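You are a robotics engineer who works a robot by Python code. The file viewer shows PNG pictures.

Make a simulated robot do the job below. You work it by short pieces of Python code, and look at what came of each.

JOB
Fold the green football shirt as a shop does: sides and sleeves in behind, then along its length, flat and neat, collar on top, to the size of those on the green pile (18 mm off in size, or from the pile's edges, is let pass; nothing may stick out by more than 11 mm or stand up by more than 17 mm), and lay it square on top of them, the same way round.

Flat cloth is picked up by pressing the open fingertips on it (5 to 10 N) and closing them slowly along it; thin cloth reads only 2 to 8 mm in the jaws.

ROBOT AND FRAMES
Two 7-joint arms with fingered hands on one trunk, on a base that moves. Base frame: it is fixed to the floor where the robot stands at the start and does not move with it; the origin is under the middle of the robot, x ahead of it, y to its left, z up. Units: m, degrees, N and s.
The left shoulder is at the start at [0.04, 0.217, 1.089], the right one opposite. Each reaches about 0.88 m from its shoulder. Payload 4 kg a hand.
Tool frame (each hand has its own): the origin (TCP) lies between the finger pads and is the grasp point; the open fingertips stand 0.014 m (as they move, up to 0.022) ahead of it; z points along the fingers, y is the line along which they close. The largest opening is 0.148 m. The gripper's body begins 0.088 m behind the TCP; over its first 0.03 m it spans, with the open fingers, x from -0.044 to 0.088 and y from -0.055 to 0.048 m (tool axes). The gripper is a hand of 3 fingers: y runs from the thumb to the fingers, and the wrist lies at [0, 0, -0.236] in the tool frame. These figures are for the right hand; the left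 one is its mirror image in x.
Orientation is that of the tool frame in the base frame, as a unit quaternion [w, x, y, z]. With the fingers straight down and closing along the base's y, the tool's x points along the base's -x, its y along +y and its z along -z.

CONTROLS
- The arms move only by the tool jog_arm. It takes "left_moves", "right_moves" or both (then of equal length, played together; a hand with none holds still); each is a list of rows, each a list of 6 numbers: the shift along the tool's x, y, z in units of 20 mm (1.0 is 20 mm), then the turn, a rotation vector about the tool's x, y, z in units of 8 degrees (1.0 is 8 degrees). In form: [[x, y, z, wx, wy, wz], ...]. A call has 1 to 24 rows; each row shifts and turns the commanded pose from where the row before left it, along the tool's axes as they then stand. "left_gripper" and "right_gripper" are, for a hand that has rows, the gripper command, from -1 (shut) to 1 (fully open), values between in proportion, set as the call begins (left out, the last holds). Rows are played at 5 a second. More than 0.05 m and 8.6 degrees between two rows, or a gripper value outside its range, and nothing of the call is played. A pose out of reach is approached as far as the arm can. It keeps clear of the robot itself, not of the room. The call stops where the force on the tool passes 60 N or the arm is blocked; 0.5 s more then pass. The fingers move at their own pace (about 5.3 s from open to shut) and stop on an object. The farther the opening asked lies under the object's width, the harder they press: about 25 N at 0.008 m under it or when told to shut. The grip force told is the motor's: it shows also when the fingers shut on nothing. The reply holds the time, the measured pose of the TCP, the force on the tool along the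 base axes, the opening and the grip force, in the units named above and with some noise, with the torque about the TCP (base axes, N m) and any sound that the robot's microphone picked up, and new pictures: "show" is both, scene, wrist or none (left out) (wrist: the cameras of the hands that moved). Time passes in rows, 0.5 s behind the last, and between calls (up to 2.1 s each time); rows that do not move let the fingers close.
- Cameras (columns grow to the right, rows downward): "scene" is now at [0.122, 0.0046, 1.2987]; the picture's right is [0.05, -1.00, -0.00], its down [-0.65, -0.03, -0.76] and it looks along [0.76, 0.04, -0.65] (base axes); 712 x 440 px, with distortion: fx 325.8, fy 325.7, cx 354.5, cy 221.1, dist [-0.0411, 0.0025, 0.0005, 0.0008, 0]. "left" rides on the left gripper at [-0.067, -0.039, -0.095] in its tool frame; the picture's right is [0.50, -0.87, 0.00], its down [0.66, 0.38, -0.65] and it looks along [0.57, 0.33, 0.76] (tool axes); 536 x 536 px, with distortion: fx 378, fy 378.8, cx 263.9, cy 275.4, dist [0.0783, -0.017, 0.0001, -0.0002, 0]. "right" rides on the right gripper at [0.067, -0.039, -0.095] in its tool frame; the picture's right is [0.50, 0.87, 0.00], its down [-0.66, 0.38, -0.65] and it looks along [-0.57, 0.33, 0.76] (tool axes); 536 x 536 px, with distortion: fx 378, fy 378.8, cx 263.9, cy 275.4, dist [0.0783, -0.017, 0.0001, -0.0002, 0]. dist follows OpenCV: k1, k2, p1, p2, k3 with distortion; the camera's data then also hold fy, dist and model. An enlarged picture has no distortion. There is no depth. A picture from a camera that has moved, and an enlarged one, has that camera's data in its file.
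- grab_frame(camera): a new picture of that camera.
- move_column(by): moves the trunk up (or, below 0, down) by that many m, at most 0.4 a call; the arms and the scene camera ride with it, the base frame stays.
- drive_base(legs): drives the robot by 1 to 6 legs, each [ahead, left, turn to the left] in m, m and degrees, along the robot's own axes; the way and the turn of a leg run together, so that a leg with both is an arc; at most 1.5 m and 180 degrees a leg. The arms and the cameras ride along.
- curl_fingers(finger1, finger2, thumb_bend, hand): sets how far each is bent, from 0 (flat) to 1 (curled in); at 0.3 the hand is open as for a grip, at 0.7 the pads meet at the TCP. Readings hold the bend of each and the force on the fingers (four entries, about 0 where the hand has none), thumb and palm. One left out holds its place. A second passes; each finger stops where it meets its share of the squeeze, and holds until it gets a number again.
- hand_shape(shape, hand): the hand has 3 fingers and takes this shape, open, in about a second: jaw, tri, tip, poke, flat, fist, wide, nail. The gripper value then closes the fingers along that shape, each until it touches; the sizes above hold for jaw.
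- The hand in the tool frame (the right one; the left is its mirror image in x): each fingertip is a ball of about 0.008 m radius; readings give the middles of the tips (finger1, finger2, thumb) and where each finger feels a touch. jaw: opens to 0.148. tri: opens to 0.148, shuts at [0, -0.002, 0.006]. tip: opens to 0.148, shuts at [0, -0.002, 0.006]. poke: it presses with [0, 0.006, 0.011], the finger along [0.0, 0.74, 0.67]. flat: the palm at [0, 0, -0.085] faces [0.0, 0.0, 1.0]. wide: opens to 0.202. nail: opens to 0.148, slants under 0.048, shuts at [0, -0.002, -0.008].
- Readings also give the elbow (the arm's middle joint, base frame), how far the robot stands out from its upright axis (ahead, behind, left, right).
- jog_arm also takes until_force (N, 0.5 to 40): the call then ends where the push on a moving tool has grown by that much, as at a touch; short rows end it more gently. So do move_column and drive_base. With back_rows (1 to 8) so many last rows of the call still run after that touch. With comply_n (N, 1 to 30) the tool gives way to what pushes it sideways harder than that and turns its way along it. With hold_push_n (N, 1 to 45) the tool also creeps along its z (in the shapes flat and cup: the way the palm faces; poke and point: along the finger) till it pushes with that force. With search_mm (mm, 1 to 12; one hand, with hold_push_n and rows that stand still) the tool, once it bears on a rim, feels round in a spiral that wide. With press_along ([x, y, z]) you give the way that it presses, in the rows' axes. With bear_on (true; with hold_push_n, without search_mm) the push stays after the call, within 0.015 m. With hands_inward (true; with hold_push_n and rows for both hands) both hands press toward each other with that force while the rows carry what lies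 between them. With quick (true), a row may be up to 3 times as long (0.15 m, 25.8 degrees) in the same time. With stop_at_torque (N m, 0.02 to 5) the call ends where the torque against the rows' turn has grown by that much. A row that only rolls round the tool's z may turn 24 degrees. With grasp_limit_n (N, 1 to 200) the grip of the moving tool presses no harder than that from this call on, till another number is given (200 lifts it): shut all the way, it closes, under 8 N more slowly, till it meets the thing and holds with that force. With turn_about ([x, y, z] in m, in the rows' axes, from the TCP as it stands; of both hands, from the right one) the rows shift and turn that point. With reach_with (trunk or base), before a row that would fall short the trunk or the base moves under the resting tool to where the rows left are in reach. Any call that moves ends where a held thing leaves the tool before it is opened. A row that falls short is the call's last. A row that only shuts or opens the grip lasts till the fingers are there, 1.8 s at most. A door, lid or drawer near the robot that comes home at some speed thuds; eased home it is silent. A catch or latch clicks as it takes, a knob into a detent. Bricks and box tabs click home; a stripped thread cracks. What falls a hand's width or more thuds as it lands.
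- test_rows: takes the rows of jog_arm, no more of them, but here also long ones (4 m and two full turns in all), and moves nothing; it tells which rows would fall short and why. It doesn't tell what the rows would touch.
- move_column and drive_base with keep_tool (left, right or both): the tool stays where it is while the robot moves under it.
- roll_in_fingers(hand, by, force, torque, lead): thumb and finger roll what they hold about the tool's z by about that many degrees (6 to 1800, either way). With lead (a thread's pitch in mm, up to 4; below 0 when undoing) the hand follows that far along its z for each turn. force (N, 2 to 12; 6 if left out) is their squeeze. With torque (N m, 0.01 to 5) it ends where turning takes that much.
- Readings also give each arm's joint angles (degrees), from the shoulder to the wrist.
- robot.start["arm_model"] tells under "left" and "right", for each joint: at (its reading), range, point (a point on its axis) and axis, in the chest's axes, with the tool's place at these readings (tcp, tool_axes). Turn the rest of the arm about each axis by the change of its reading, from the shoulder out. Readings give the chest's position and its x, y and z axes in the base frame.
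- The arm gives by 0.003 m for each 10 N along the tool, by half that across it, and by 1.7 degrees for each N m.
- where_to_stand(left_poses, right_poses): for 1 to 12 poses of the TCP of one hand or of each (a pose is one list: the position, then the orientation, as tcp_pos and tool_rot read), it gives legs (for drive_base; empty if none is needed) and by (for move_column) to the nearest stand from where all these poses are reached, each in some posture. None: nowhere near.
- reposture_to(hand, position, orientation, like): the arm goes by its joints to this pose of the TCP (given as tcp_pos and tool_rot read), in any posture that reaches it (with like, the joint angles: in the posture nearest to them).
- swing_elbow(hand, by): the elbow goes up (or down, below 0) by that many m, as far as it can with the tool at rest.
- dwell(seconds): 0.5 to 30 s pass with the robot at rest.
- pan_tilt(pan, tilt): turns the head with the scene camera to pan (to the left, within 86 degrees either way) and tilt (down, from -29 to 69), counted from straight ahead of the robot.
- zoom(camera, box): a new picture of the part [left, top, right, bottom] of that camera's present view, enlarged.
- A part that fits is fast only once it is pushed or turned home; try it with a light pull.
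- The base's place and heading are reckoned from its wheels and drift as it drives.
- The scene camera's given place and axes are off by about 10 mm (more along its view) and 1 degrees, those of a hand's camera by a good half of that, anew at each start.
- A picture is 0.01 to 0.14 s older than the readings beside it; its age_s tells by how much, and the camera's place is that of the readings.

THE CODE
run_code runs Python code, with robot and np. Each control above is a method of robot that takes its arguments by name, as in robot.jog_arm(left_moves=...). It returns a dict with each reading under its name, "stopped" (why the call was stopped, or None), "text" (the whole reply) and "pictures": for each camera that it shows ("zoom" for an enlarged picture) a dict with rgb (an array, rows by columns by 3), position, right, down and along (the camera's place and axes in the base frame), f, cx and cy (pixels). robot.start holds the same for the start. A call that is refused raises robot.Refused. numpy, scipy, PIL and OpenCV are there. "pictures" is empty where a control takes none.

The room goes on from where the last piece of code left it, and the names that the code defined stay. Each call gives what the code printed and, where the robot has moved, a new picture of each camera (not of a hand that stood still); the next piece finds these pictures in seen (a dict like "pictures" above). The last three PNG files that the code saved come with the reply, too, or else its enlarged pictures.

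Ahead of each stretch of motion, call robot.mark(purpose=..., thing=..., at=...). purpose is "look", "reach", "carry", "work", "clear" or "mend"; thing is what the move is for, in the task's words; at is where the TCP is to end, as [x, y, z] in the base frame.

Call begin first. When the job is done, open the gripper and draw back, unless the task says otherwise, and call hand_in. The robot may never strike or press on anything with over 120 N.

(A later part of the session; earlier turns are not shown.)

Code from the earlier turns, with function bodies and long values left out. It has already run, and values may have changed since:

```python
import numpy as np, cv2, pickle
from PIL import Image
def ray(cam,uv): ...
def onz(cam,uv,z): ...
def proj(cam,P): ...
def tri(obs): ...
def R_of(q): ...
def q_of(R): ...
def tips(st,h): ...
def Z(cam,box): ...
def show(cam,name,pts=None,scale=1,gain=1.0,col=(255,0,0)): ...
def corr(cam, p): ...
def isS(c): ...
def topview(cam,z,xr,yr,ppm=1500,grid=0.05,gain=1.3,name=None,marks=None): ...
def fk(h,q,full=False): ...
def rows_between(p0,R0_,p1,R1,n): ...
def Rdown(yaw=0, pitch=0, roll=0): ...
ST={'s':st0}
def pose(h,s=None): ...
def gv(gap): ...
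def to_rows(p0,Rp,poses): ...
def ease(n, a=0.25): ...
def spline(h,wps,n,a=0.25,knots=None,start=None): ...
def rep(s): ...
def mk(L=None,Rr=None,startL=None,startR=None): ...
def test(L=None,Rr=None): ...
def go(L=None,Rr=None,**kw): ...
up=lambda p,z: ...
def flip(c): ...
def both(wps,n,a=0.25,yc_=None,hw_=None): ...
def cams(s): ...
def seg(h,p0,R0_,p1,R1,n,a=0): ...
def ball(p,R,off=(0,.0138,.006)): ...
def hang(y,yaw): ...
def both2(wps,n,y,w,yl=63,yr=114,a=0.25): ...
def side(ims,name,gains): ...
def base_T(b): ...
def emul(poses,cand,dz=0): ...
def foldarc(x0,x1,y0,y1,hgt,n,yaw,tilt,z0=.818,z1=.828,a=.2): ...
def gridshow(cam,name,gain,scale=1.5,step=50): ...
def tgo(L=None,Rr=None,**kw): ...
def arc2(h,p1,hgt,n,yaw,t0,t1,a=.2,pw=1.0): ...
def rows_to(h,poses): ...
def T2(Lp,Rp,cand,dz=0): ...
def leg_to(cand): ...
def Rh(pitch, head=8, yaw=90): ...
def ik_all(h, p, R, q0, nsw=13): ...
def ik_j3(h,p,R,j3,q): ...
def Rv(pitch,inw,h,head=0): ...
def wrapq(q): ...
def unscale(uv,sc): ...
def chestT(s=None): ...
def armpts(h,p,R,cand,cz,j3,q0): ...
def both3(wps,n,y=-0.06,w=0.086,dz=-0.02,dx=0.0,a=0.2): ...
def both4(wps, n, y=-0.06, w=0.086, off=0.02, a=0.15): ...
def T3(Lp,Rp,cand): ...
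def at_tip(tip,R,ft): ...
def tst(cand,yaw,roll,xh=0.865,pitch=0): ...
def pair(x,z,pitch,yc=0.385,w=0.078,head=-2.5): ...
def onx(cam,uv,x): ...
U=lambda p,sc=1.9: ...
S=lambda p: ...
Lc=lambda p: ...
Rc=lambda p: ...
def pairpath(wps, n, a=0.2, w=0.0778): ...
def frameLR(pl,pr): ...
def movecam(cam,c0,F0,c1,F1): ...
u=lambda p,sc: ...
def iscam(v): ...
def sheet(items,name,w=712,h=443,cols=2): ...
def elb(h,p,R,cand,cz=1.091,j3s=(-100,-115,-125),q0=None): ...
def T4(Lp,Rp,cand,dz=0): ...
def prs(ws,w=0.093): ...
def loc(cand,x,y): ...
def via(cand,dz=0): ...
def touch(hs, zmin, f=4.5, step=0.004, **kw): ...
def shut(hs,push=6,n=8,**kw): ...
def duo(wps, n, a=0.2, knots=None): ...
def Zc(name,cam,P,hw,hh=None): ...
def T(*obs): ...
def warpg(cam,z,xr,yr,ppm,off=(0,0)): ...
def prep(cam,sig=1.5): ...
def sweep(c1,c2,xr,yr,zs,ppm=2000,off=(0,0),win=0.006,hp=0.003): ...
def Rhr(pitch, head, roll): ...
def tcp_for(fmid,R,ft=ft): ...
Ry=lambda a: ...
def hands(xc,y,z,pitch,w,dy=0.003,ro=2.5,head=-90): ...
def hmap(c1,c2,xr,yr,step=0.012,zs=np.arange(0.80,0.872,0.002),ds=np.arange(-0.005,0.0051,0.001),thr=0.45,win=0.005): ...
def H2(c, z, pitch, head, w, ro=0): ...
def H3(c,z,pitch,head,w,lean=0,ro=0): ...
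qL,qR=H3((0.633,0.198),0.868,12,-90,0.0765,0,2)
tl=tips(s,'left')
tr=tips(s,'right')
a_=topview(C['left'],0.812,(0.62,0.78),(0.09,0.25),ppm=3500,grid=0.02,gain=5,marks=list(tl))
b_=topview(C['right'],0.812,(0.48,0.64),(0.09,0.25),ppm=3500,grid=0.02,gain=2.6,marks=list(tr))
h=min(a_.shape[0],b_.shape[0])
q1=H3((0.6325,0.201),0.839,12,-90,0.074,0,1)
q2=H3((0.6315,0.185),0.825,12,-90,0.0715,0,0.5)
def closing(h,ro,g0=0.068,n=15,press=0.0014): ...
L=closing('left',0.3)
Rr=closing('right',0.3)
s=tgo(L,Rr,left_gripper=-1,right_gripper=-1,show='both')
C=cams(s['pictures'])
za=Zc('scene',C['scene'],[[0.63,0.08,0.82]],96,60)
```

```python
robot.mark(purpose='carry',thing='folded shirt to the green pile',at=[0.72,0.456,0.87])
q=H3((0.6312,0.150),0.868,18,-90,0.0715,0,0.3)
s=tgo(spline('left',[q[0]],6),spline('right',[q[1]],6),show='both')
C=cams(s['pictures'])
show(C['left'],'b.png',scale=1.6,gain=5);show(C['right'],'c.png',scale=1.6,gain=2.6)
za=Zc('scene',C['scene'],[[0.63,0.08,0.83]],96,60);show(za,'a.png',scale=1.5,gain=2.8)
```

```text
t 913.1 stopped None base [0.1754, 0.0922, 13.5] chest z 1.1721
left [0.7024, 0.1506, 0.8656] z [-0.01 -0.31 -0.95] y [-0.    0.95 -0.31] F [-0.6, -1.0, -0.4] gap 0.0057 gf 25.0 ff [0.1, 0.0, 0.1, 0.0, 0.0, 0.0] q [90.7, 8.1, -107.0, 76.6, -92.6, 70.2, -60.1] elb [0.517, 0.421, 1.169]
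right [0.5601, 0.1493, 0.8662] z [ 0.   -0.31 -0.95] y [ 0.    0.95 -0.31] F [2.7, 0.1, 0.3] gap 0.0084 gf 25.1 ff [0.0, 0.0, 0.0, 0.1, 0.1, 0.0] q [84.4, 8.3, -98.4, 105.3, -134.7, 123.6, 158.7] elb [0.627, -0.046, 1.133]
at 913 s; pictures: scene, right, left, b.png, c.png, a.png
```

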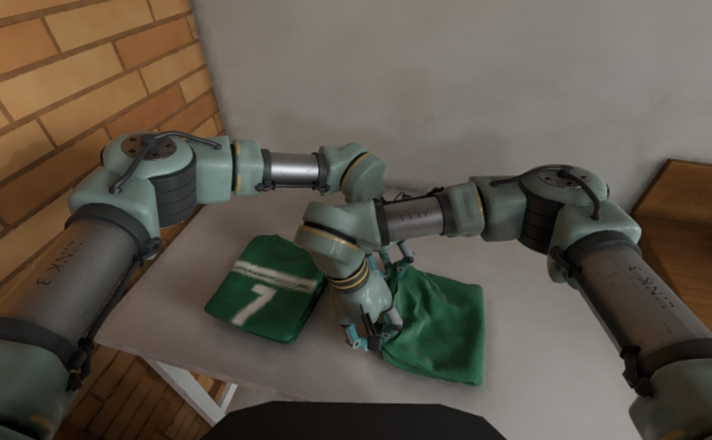

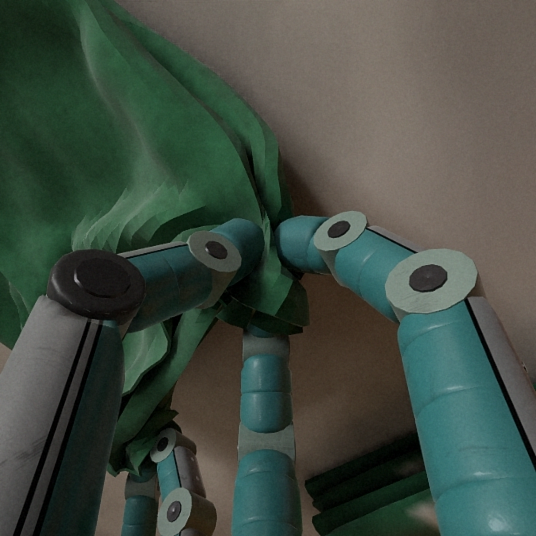

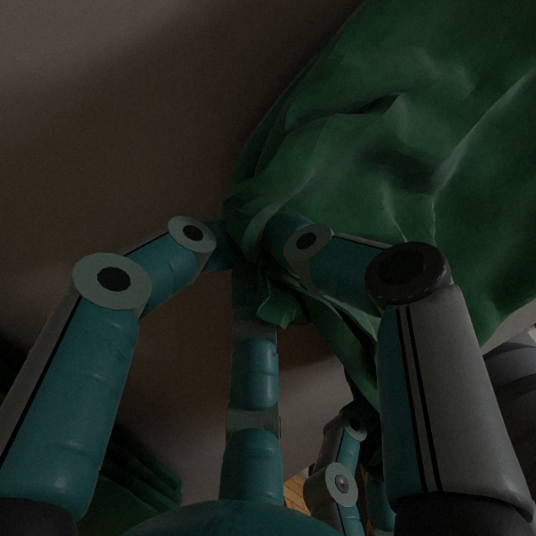

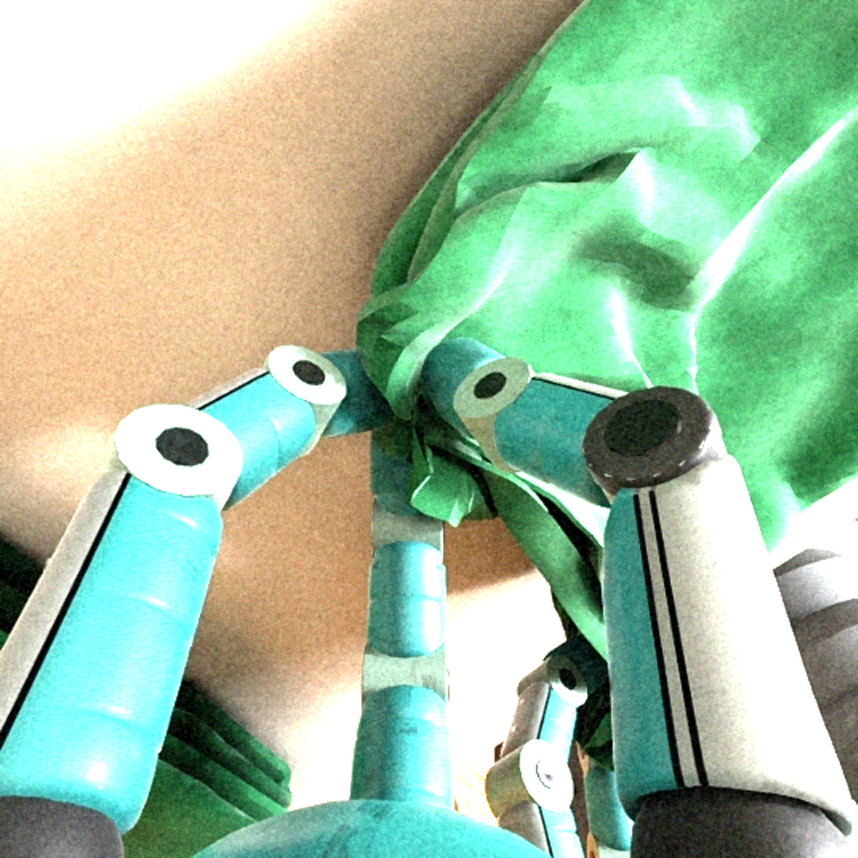

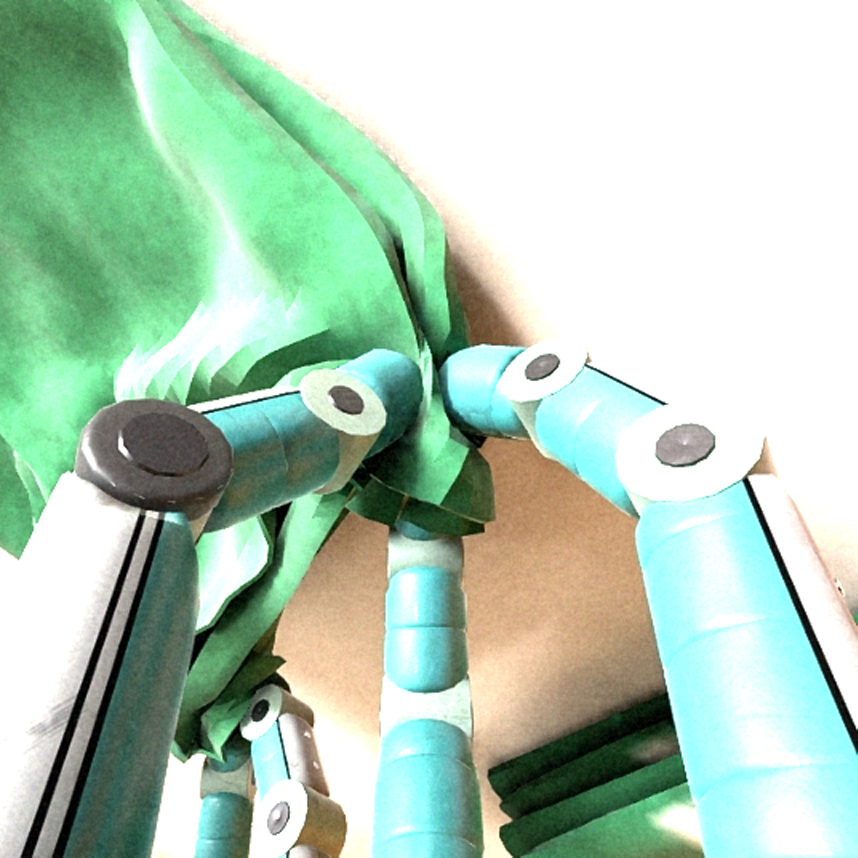

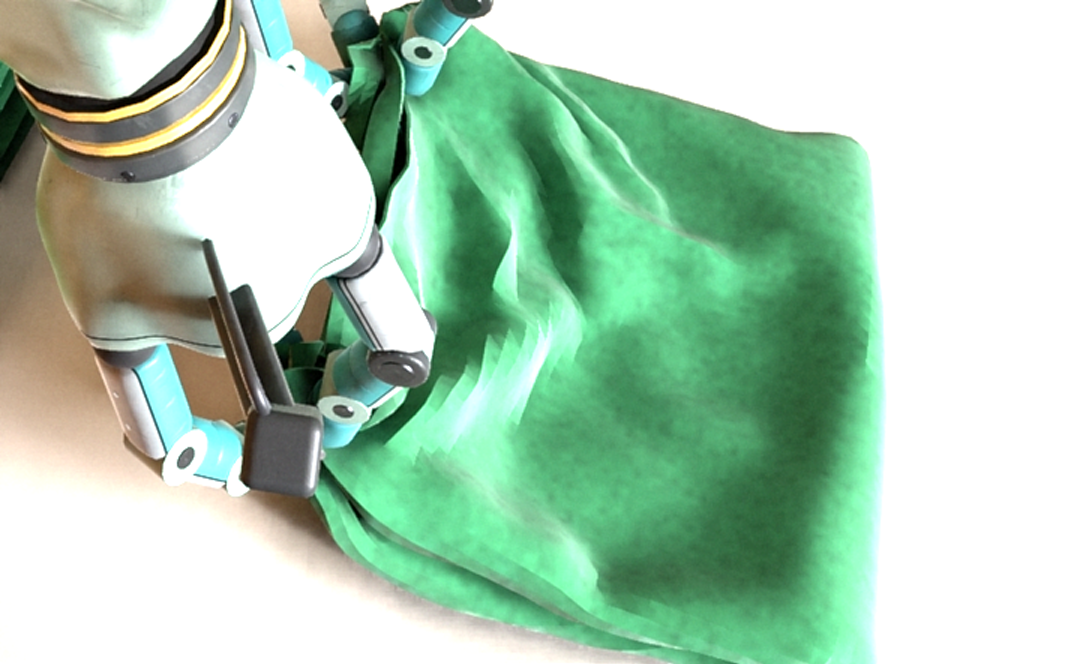

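```python
Ws=[H3((0.631,0.118),0.94,12,-90,0.072),H3((0.63,0.112),1.01,5,-88,0.072),H3((0.622,0.145),1.055,1,-78,0.072),H3((0.605,0.21),1.068,-2,-58,0.072)]
kn=np.array([0,0.26,0.52,0.76,1.0])
L=spline('left',[q[0] for q in Ws],24,a=0.2,knots=kn);Rr=spline('right',[q[1] for q in Ws],24,a=0.2,knots=kn)
s=tgo(L,Rr,show='both')
C=cams(s['pictures'])
show(C['left'],'b.png',scale=1.6,gain=5);show(C['right'],'c.png',scale=1.6,gain=2.6)
za=Zc('scene',C['scene'],[[0.605,0.21,0.96]],120,75);show(za,'a.png',scale=1.5,gain=2.8)
```

```text
t 918.5 stopped None base [0.1754, 0.0922, 13.5] chest z 1.1721
left [0.6658, 0.2462, 1.0688] z [-0.02  0.03 -1.  ] y [-0.53  0.85  0.04] F [-1.0, -1.9, 0.2] gap 0.0059 gf 25.7 ff [0.1, 0.0, 0.1, 0.1, 0.0, 0.0] q [119.7, 11.8, -111.9, 84.4, -89.6, 97.7, -37.1] elb [0.468, 0.433, 1.343]
right [0.5436, 0.1724, 1.068] z [-0.01  0.03 -1.  ] y [-0.53  0.85  0.03] F [2.5, 1.9, 0.6] gap 0.0081 gf 25.0 ff [0.0, 0.0, 0.0, 0.0, 0.0, 0.0] q [101.4, 15.8, -77.2, 113.9, -115.2, 121.4, 130.5] elb [0.626, -0.096, 1.25]
at 919 s; pictures: scene, right, left, b.png, c.png, a.png
```

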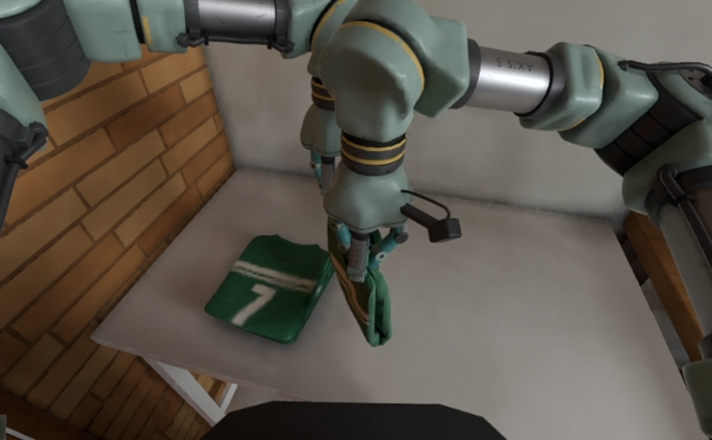

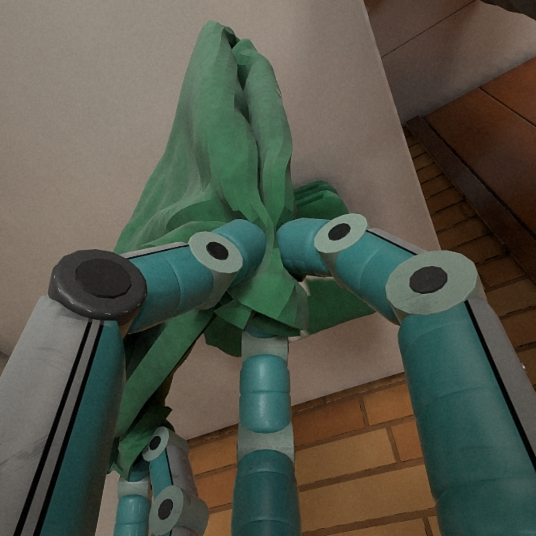

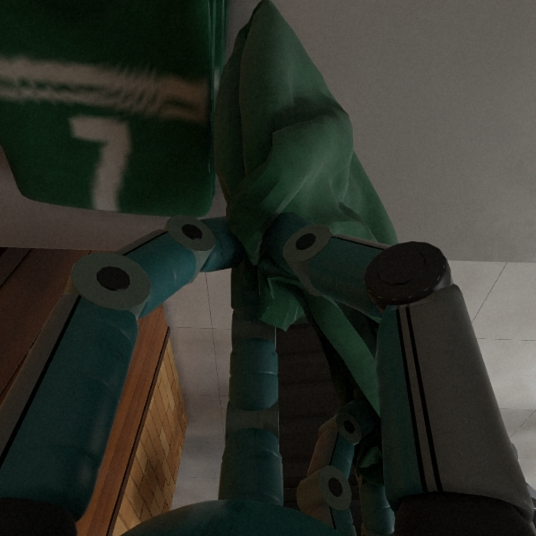

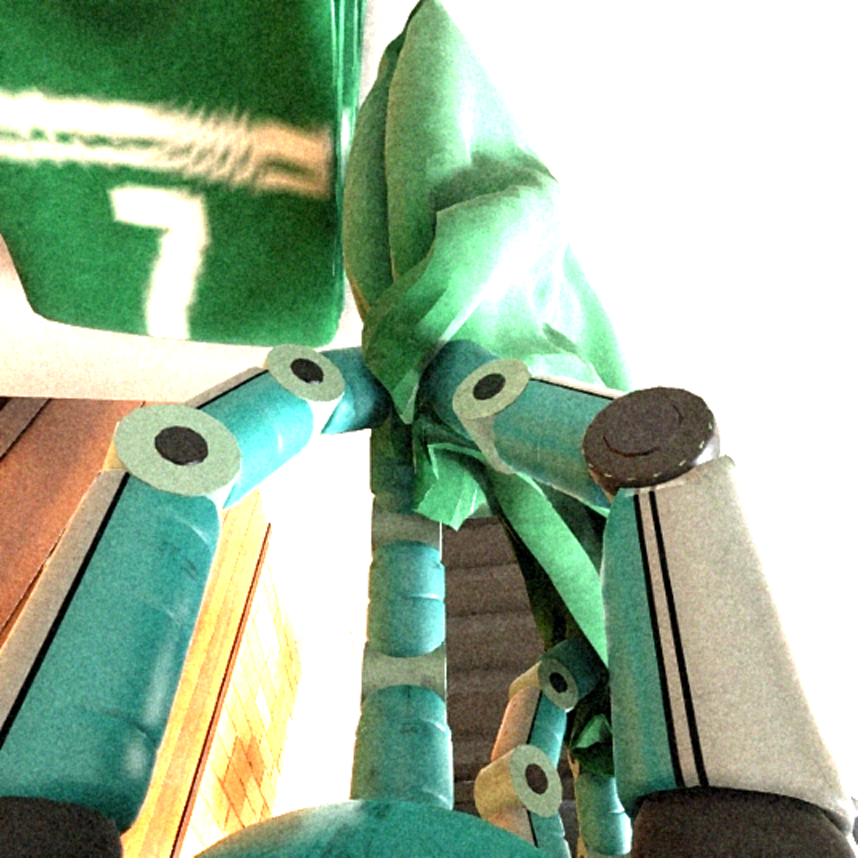

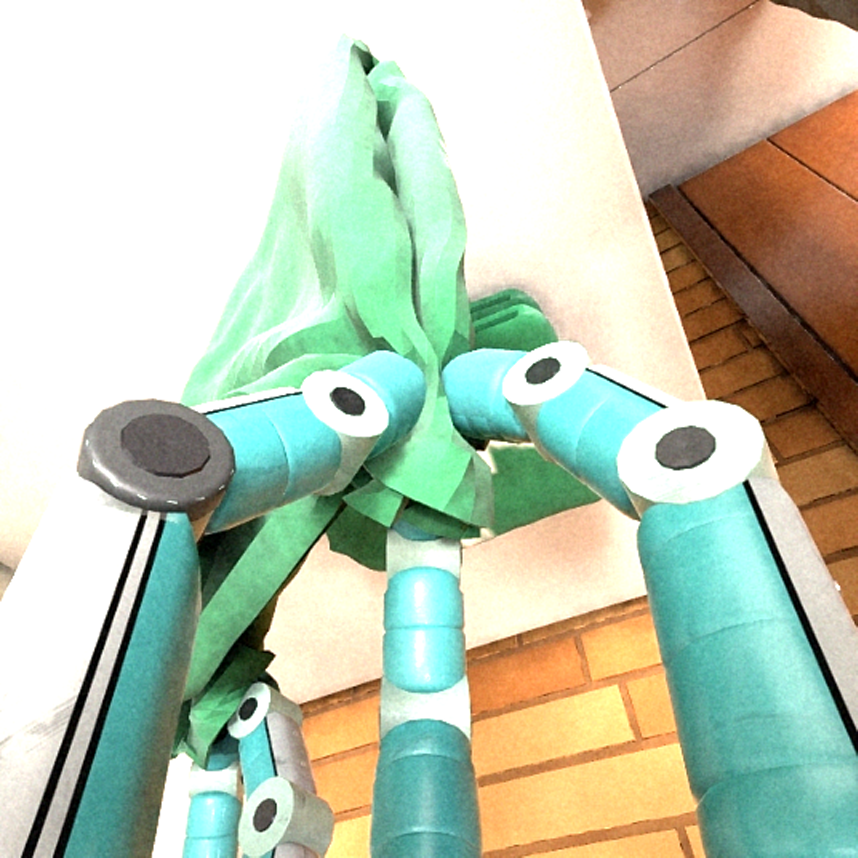

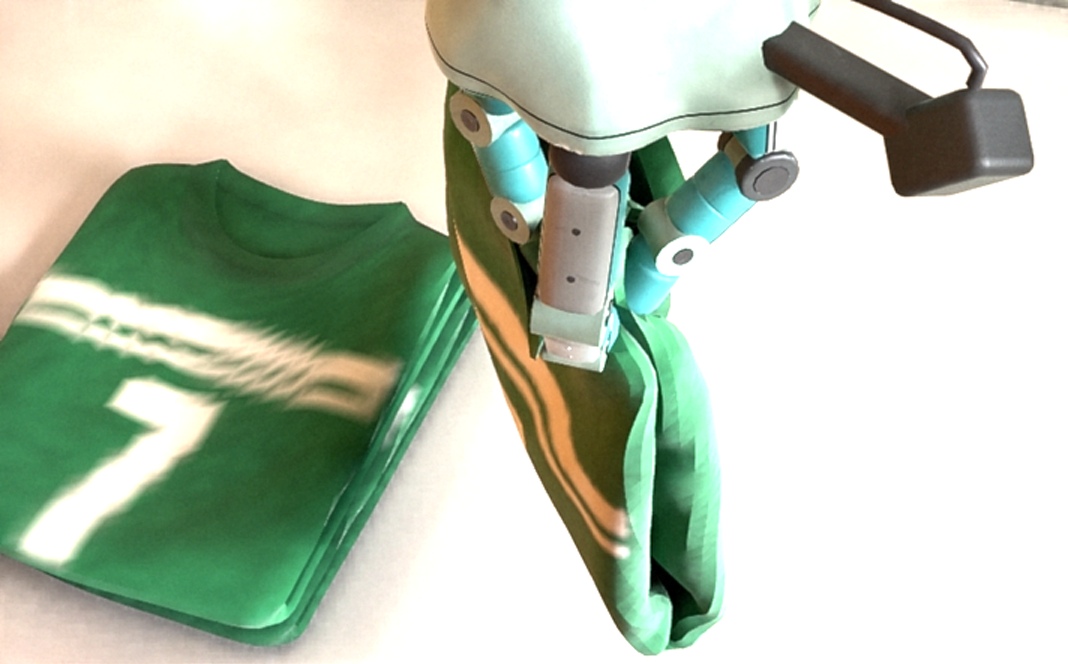

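```python
s=rep(robot.swing_elbow(hand='left',by=0.055))
Ws=[H3((0.59,0.30),1.07,-5,-32,0.072,2),H3((0.575,0.375),1.068,-8,-7,0.072,4)]
L=spline('left',[q[0] for q in Ws],18,a=0.3);Rr=spline('right',[q[1] for q in Ws],18,a=0.3)
j3=s['left_joint angles'][2]
print(elb('left',*L[-1],s['robot x, y, heading'],cz=1.172,j3s=(j3,-112)))
```

```text
t 920.2 stopped None base [0.1754, 0.0922, 13.5] chest z 1.1718
left [0.6657, 0.2463, 1.069] z [-0.02  0.03 -1.  ] y [-0.53  0.85  0.04] F [-0.9, -2.0, 0.4] gap 0.0059 gf 25.1 ff [0.1, 0.0, 0.0, 0.1, 0.1, 0.0] q [129.9, 5.6, -130.1, 84.2, -67.2, 82.5, -41.0] elb [0.448, 0.394, 1.393]
right [0.5437, 0.1726, 1.0678] z [-0.01  0.03 -1.  ] y [-0.53  0.85  0.03] F [2.6, 1.9, 0.7] gap 0.0081 gf 25.0 ff [0.0, 0.0, 0.1, 0.1, 0.0, 0.0] q [101.4, 15.8, -77.2, 113.8, -115.2, 121.4, 130.4] elb [0.626, -0.095, 1.25]
[(-130.1, np.float64(0.0), [0.37, 0.55, 1.36], [129.0, 33.0, -130.0, 95.0, -89.0, 100.0, -6.0]), (-112, np.float64(0.0), [0.38, 0.57, 1.31], [119.0, 38.0, -112.0, 95.0, -106.0, 116.0, -8.0])]
at 920 s; pictures: scene
```

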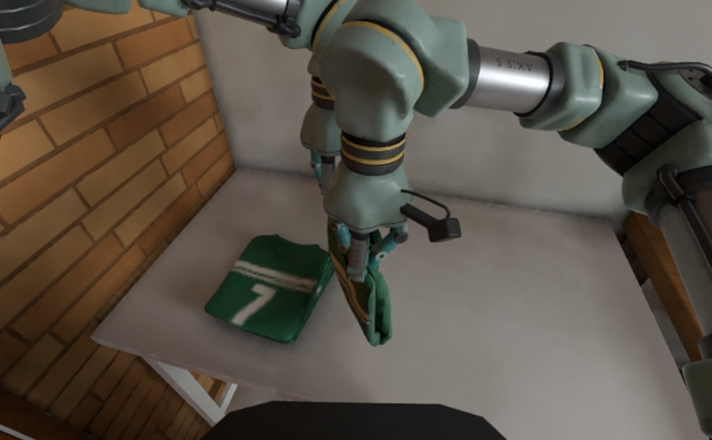

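```python
s=tgo(L,Rr,show='both')
C=cams(s['pictures'])
show(C['left'],'b.png',scale=1.6,gain=5);show(C['right'],'c.png',scale=1.6,gain=2.6)
za=Zc('scene',C['scene'],[[0.58,0.385,0.94]],120,75);show(za,'a.png',scale=1.5,gain=2.8)
```

```text
t 924.7 stopped None base [0.1754, 0.0922, 13.5] chest z 1.1723
left [0.5838, 0.4475, 1.0683] z [-0.12  0.08 -0.99] y [-0.98  0.11  0.13] F [0.8, -3.2, 0.6] gap 0.0057 gf 24.4 ff [0.0, 0.0, 0.0, 0.0, 0.1, 0.1] q [129.8, 35.1, -127.9, 97.6, -90.8, 101.2, -3.9] elb [0.367, 0.557, 1.359]
right [0.5662, 0.305, 1.0676] z [-0.13  0.08 -0.99] y [-0.98  0.11  0.14] F [-0.4, 2.6, 0.0] gap 0.0081 gf 25.5 ff [0.0, 0.0, 0.0, 0.1, 0.0, 0.0] q [103.2, -0.5, -83.5, 83.4, -107.6, 111.8, 69.7] elb [0.605, 0.006, 1.26]
at 925 s; pictures: scene, right, left, b.png, c.png, a.png
```

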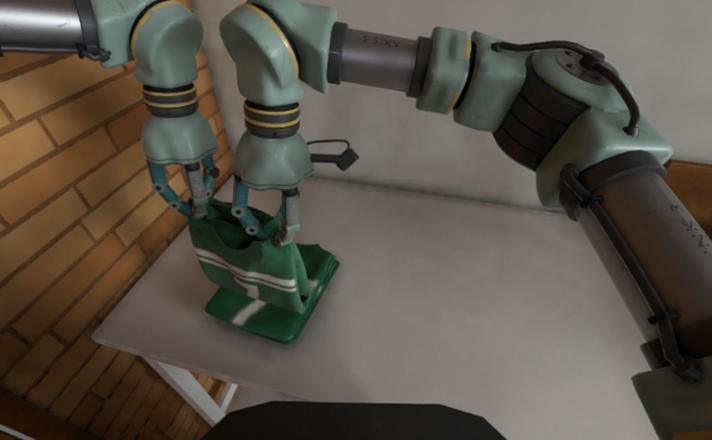

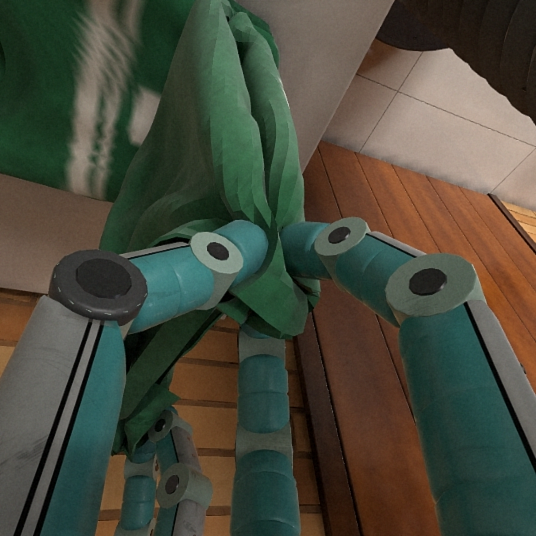

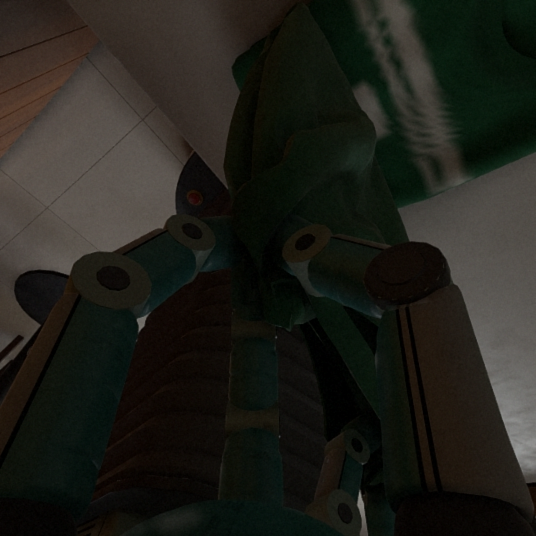

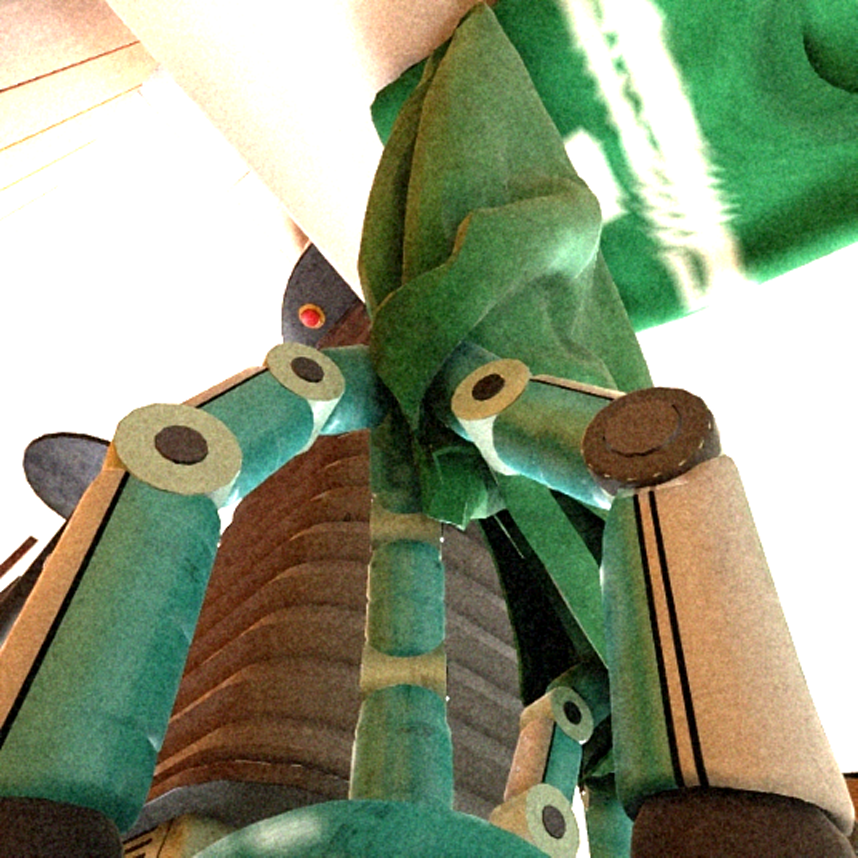

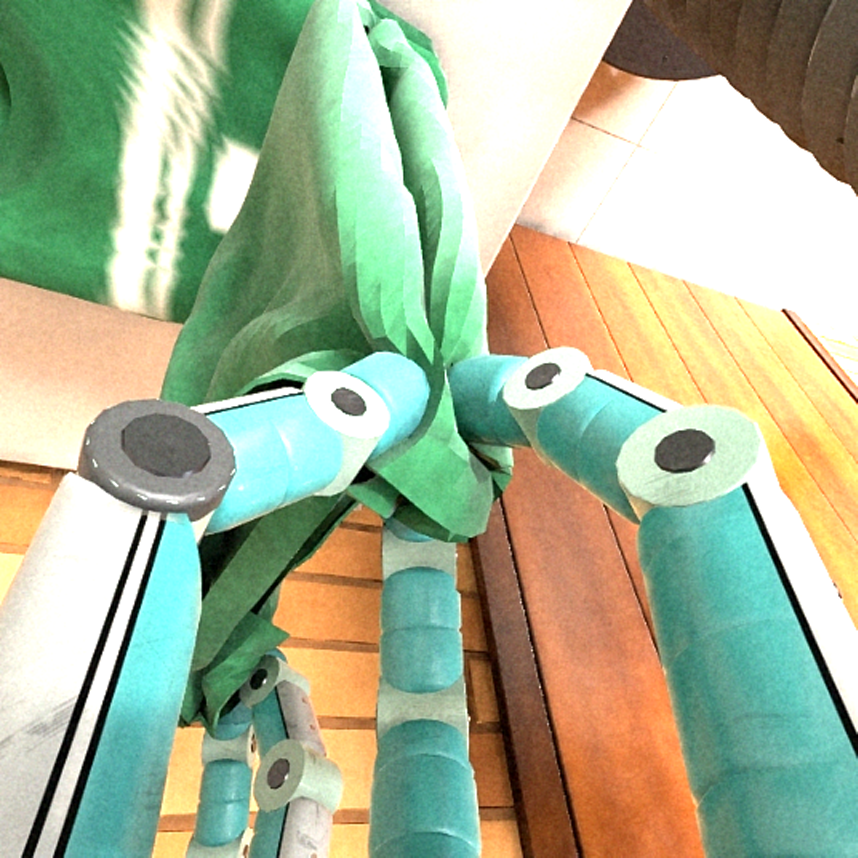

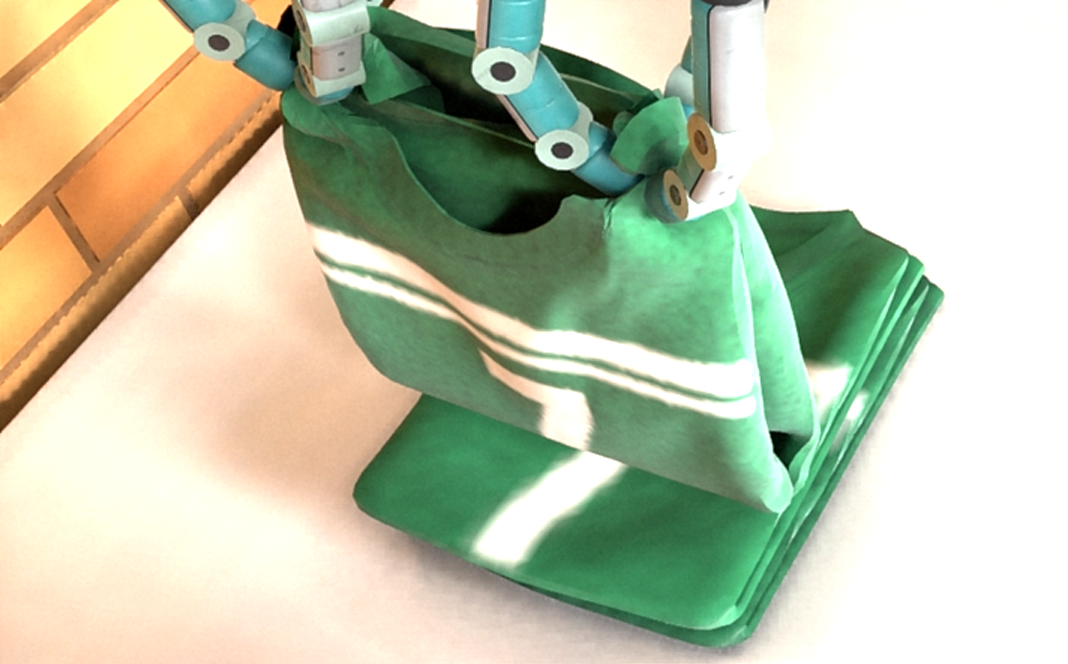

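```python
zb=C['left'];zc_=C['right']
T(('a',(385,378)),('b',(483,5)))
T(('a',(778,512)),('c',(390,22)))
T(('a',(790,490)),('c',(365,15)))
def onplane(cam,uv,P0,n):
    r=ray(cam,uv);t=((np.array(P0)-cam['position'])@n)/(r@n);return cam['position']+r*t[:,None]
n=np.array([np.cos(np.radians(-7)),np.sin(np.radians(-7)),0])
for dx in (-0.005,-0.015,-0.025):
    print(dx,onplane(za,u([(385,378),(778,512),(310,228),(752,365),(565,442),(340,320)],1.5),[0.575+dx,0.376,0.9],n).round(3).tolist())
```

```text
(('a', (385, 378)), ('b', (483, 5))) [0.5994 0.4916 0.8525] [[9.8, -3.9], [-10.0, -1.4]]
(('a', (778, 512)), ('c', (390, 22))) [0.5675 0.288  0.8668] [[3.0, 0.5], [-0.5, 3.8]]
(('a', (790, 490)), ('c', (365, 15))) [0.5777 0.288  0.8682] [[0.9, 0.1], [-0.1, 1.2]]
-0.005 [[0.583, 0.482, 0.873], [0.559, 0.285, 0.883], [0.583, 0.482, 0.971], [0.559, 0.283, 0.979], [0.571, 0.387, 0.875], [0.584, 0.492, 0.908]]
-0.015 [[0.571, 0.467, 0.893], [0.548, 0.278, 0.902], [0.571, 0.468, 0.987], [0.548, 0.276, 0.995], [0.56, 0.376, 0.895], [0.572, 0.477, 0.927]]
-0.025 [[0.559, 0.453, 0.913], [0.537, 0.271, 0.922], [0.559, 0.453, 1.003], [0.537, 0.27, 1.011], [0.549, 0.366, 0.915], [0.561, 0.463, 0.946]]
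at 925 s; pictures: none, as the robot has not moved
```

```python
q=H3((0.529,0.377),1.052,-10,-2.5,0.072,4)
print(elb('left',*q[0],ST['s']['robot x, y, heading'],cz=1.172,j3s=(-128,-124)))
s=tgo(spline('left',[q[0]],9,a=0.45),spline('right',[q[1]],9,a=0.45),show='both')
C=cams(s['pictures']);zb=C['left'];zc_=C['right']
show(C['left'],'b.png',scale=1.6,gain=5);show(C['right'],'c.png',scale=1.6,gain=2.6)
za=Zc('scene',C['scene'],[[0.55,0.385,0.92]],120,75);show(za,'a.png',scale=1.5,gain=2.8,pts=[[0.535,y,0.846] for y in (0.29,0.39,0.49)])
```

```text
[(-128, np.float64(0.0), [0.34, 0.58, 1.35], [130.0, 40.0, -128.0, 106.0, -92.0, 102.0, 4.0]), (-124, np.float64(0.0), [0.34, 0.58, 1.34], [127.0, 41.0, -124.0, 106.0, -96.0, 105.0, 4.0])]
t 927.8 stopped None base [0.1754, 0.0922, 13.5] chest z 1.1725
left [0.5317, 0.4487, 1.0515] z [-0.17  0.07 -0.98] y [-0.98  0.03  0.17] F [1.3, -2.4, 0.8] gap 0.0059 gf 25.0 ff [0.0, 0.1, 0.0, 0.0, 0.0, 0.0] q [129.3, 41.5, -125.5, 108.2, -94.0, 103.6, 5.8] elb [0.343, 0.585, 1.343]
right [0.5247, 0.3051, 1.0519] z [-0.17  0.08 -0.98] y [-0.98  0.03  0.17] F [-0.5, 2.9, 0.1] gap 0.0081 gf 25.1 ff [0.0, 0.0, 0.0, 0.0, 0.1, 0.0] q [100.4, -1.1, -82.0, 89.9, -107.1, 110.2, 73.2] elb [0.608, 0.011, 1.243]
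at 928 s; pictures: scene, right, left, b.png, c.png, a.png
```

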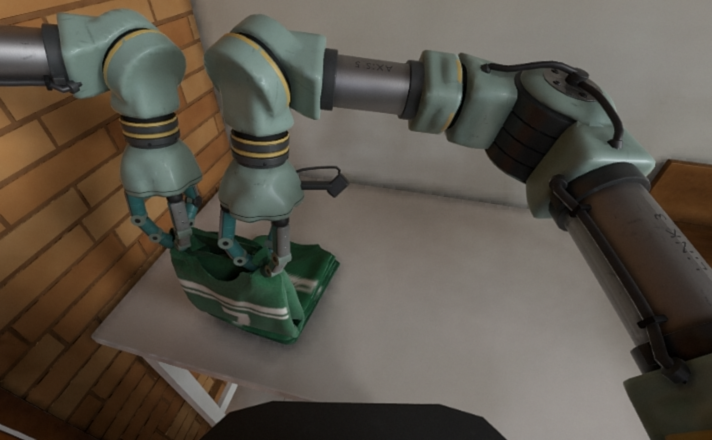

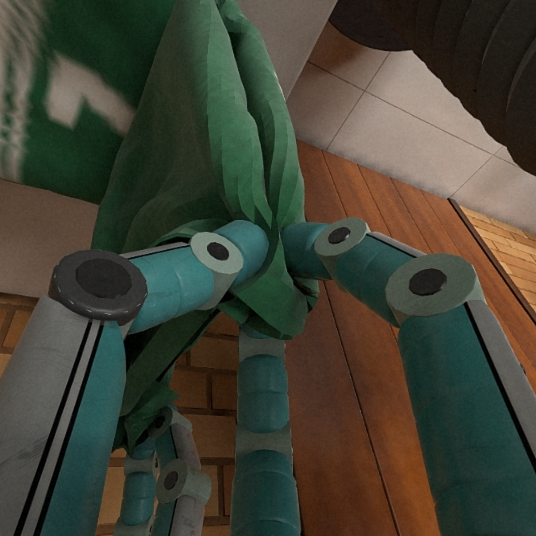

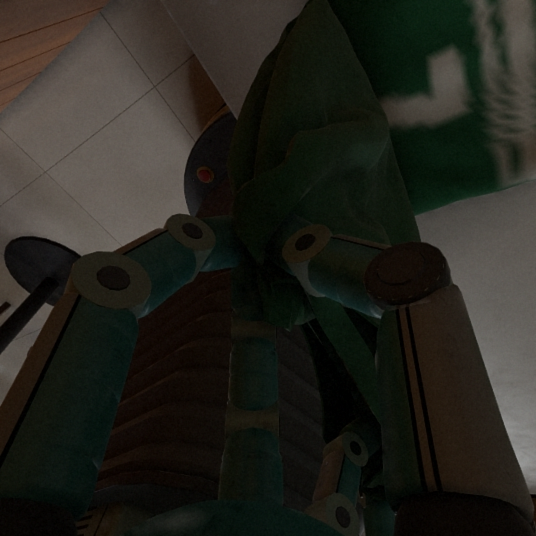

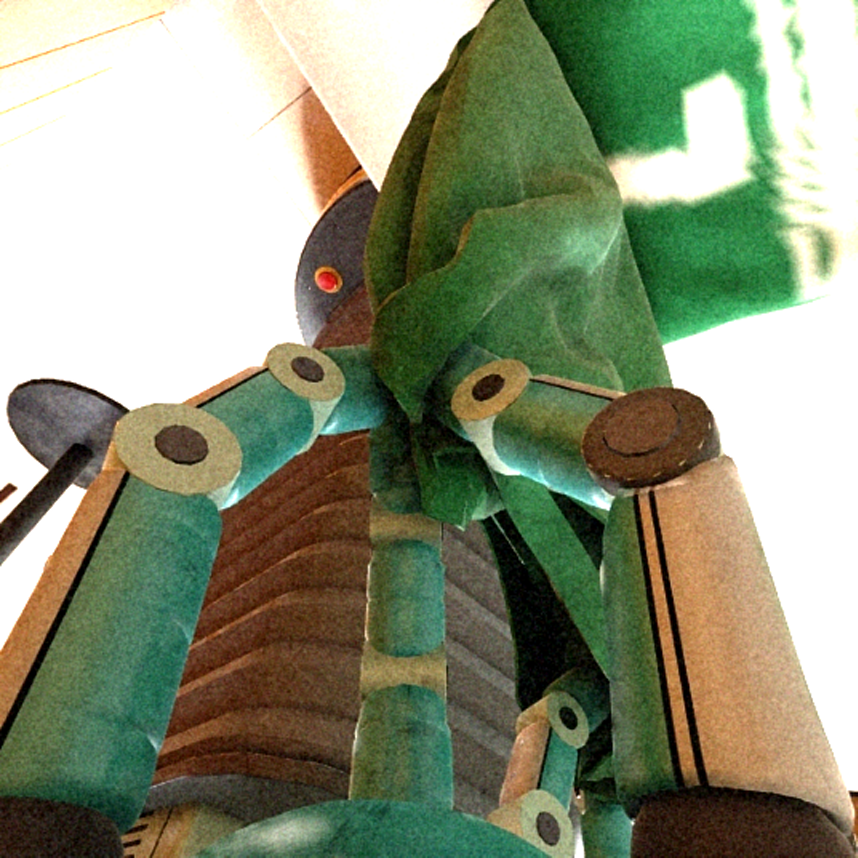

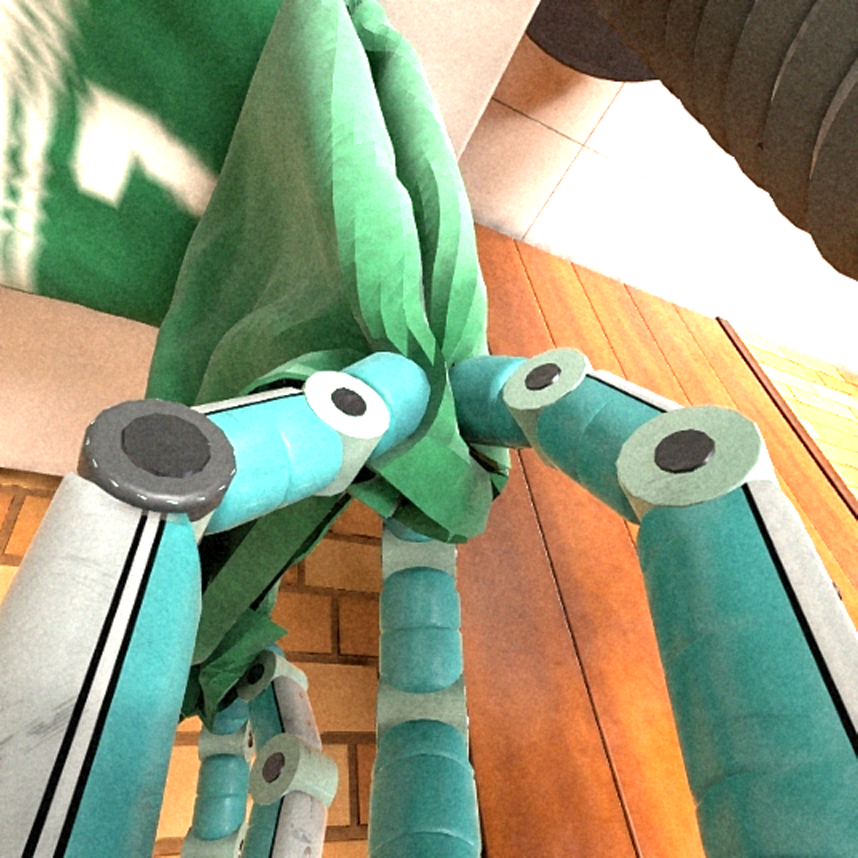

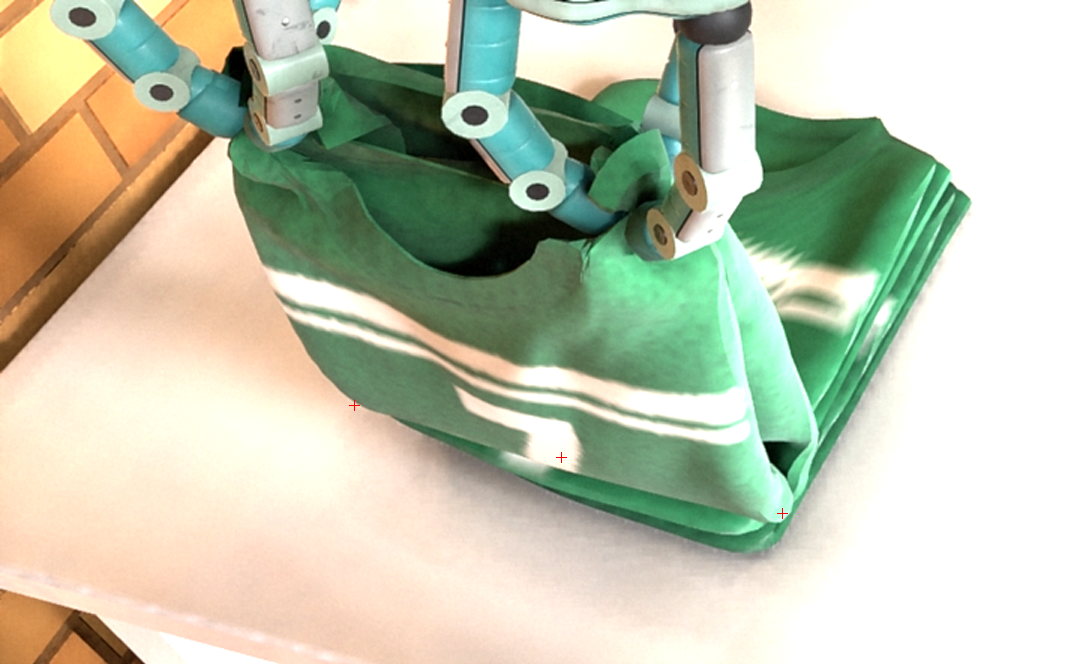

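```python
Ws=[H3((0.538,0.377),1.030,-11,-2.5,0.072,4),H3((0.585,0.379),0.988,-14,-2.5,0.072,5),H3((0.645,0.382),0.935,-15,-2.5,0.072,6),H3((0.70,0.384),0.884,-13,-2.5,0.072,6)]
kn=np.array([0,0.13,0.39,0.70,1.0])
L=spline('left',[q[0] for q in Ws],20,a=0.2,knots=kn);Rr=spline('right',[q[1] for q in Ws],20,a=0.2,knots=kn)
for pt in (-13,-9,-5):
    q=H3((0.722,0.385),0.864,pt,-2.5,0.072,6);print(pt,robot.test_rows(**mk(L+[q[0]],Rr+[q[1]]))['text'].split('\n')[0][:150])
s=tgo(L,Rr,show='both')
C=cams(s['pictures']);zb=C['left'];zc_=C['right']
show(C['left'],'b.png',scale=1.6,gain=5);show(C['right'],'c.png',scale=1.6,gain=2.6)
za=Zc('scene',C['scene'],[[0.63,0.385,0.86]],96,60);show(za,'a.png',scale=1.5,gain=2.8)
```

```text
-13 every row is in reach
-9 every row is in reach
-5 every row is in reach
t 932.9 stopped None base [0.1754, 0.0922, 13.5] chest z 1.1725
left [0.7031, 0.4565, 0.884] z [-0.23  0.11 -0.97] y [-0.97  0.02  0.23] F [0.0, -2.6, 1.3] gap 0.0059 gf 25.4 ff [0.1, 0.0, 0.0, 0.0, 0.0, 0.0] q [98.8, 16.9, -127.5, 55.5, -93.9, 98.1, -14.5] elb [0.492, 0.477, 1.21]
right [0.6975, 0.3126, 0.8845] z [-0.22  0.11 -0.97] y [-0.97  0.01  0.22] F [-1.3, 2.7, 0.4] gap 0.0081 gf 24.9 ff [0.1, 0.0, 0.1, 0.0, 0.0, 0.0] q [85.9, -6.9, -94.6, 44.2, -106.9, 101.0, 33.5] elb [0.599, 0.047, 1.145]
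at 934 s; pictures: scene, right, left, b.png, c.png, a.png
```

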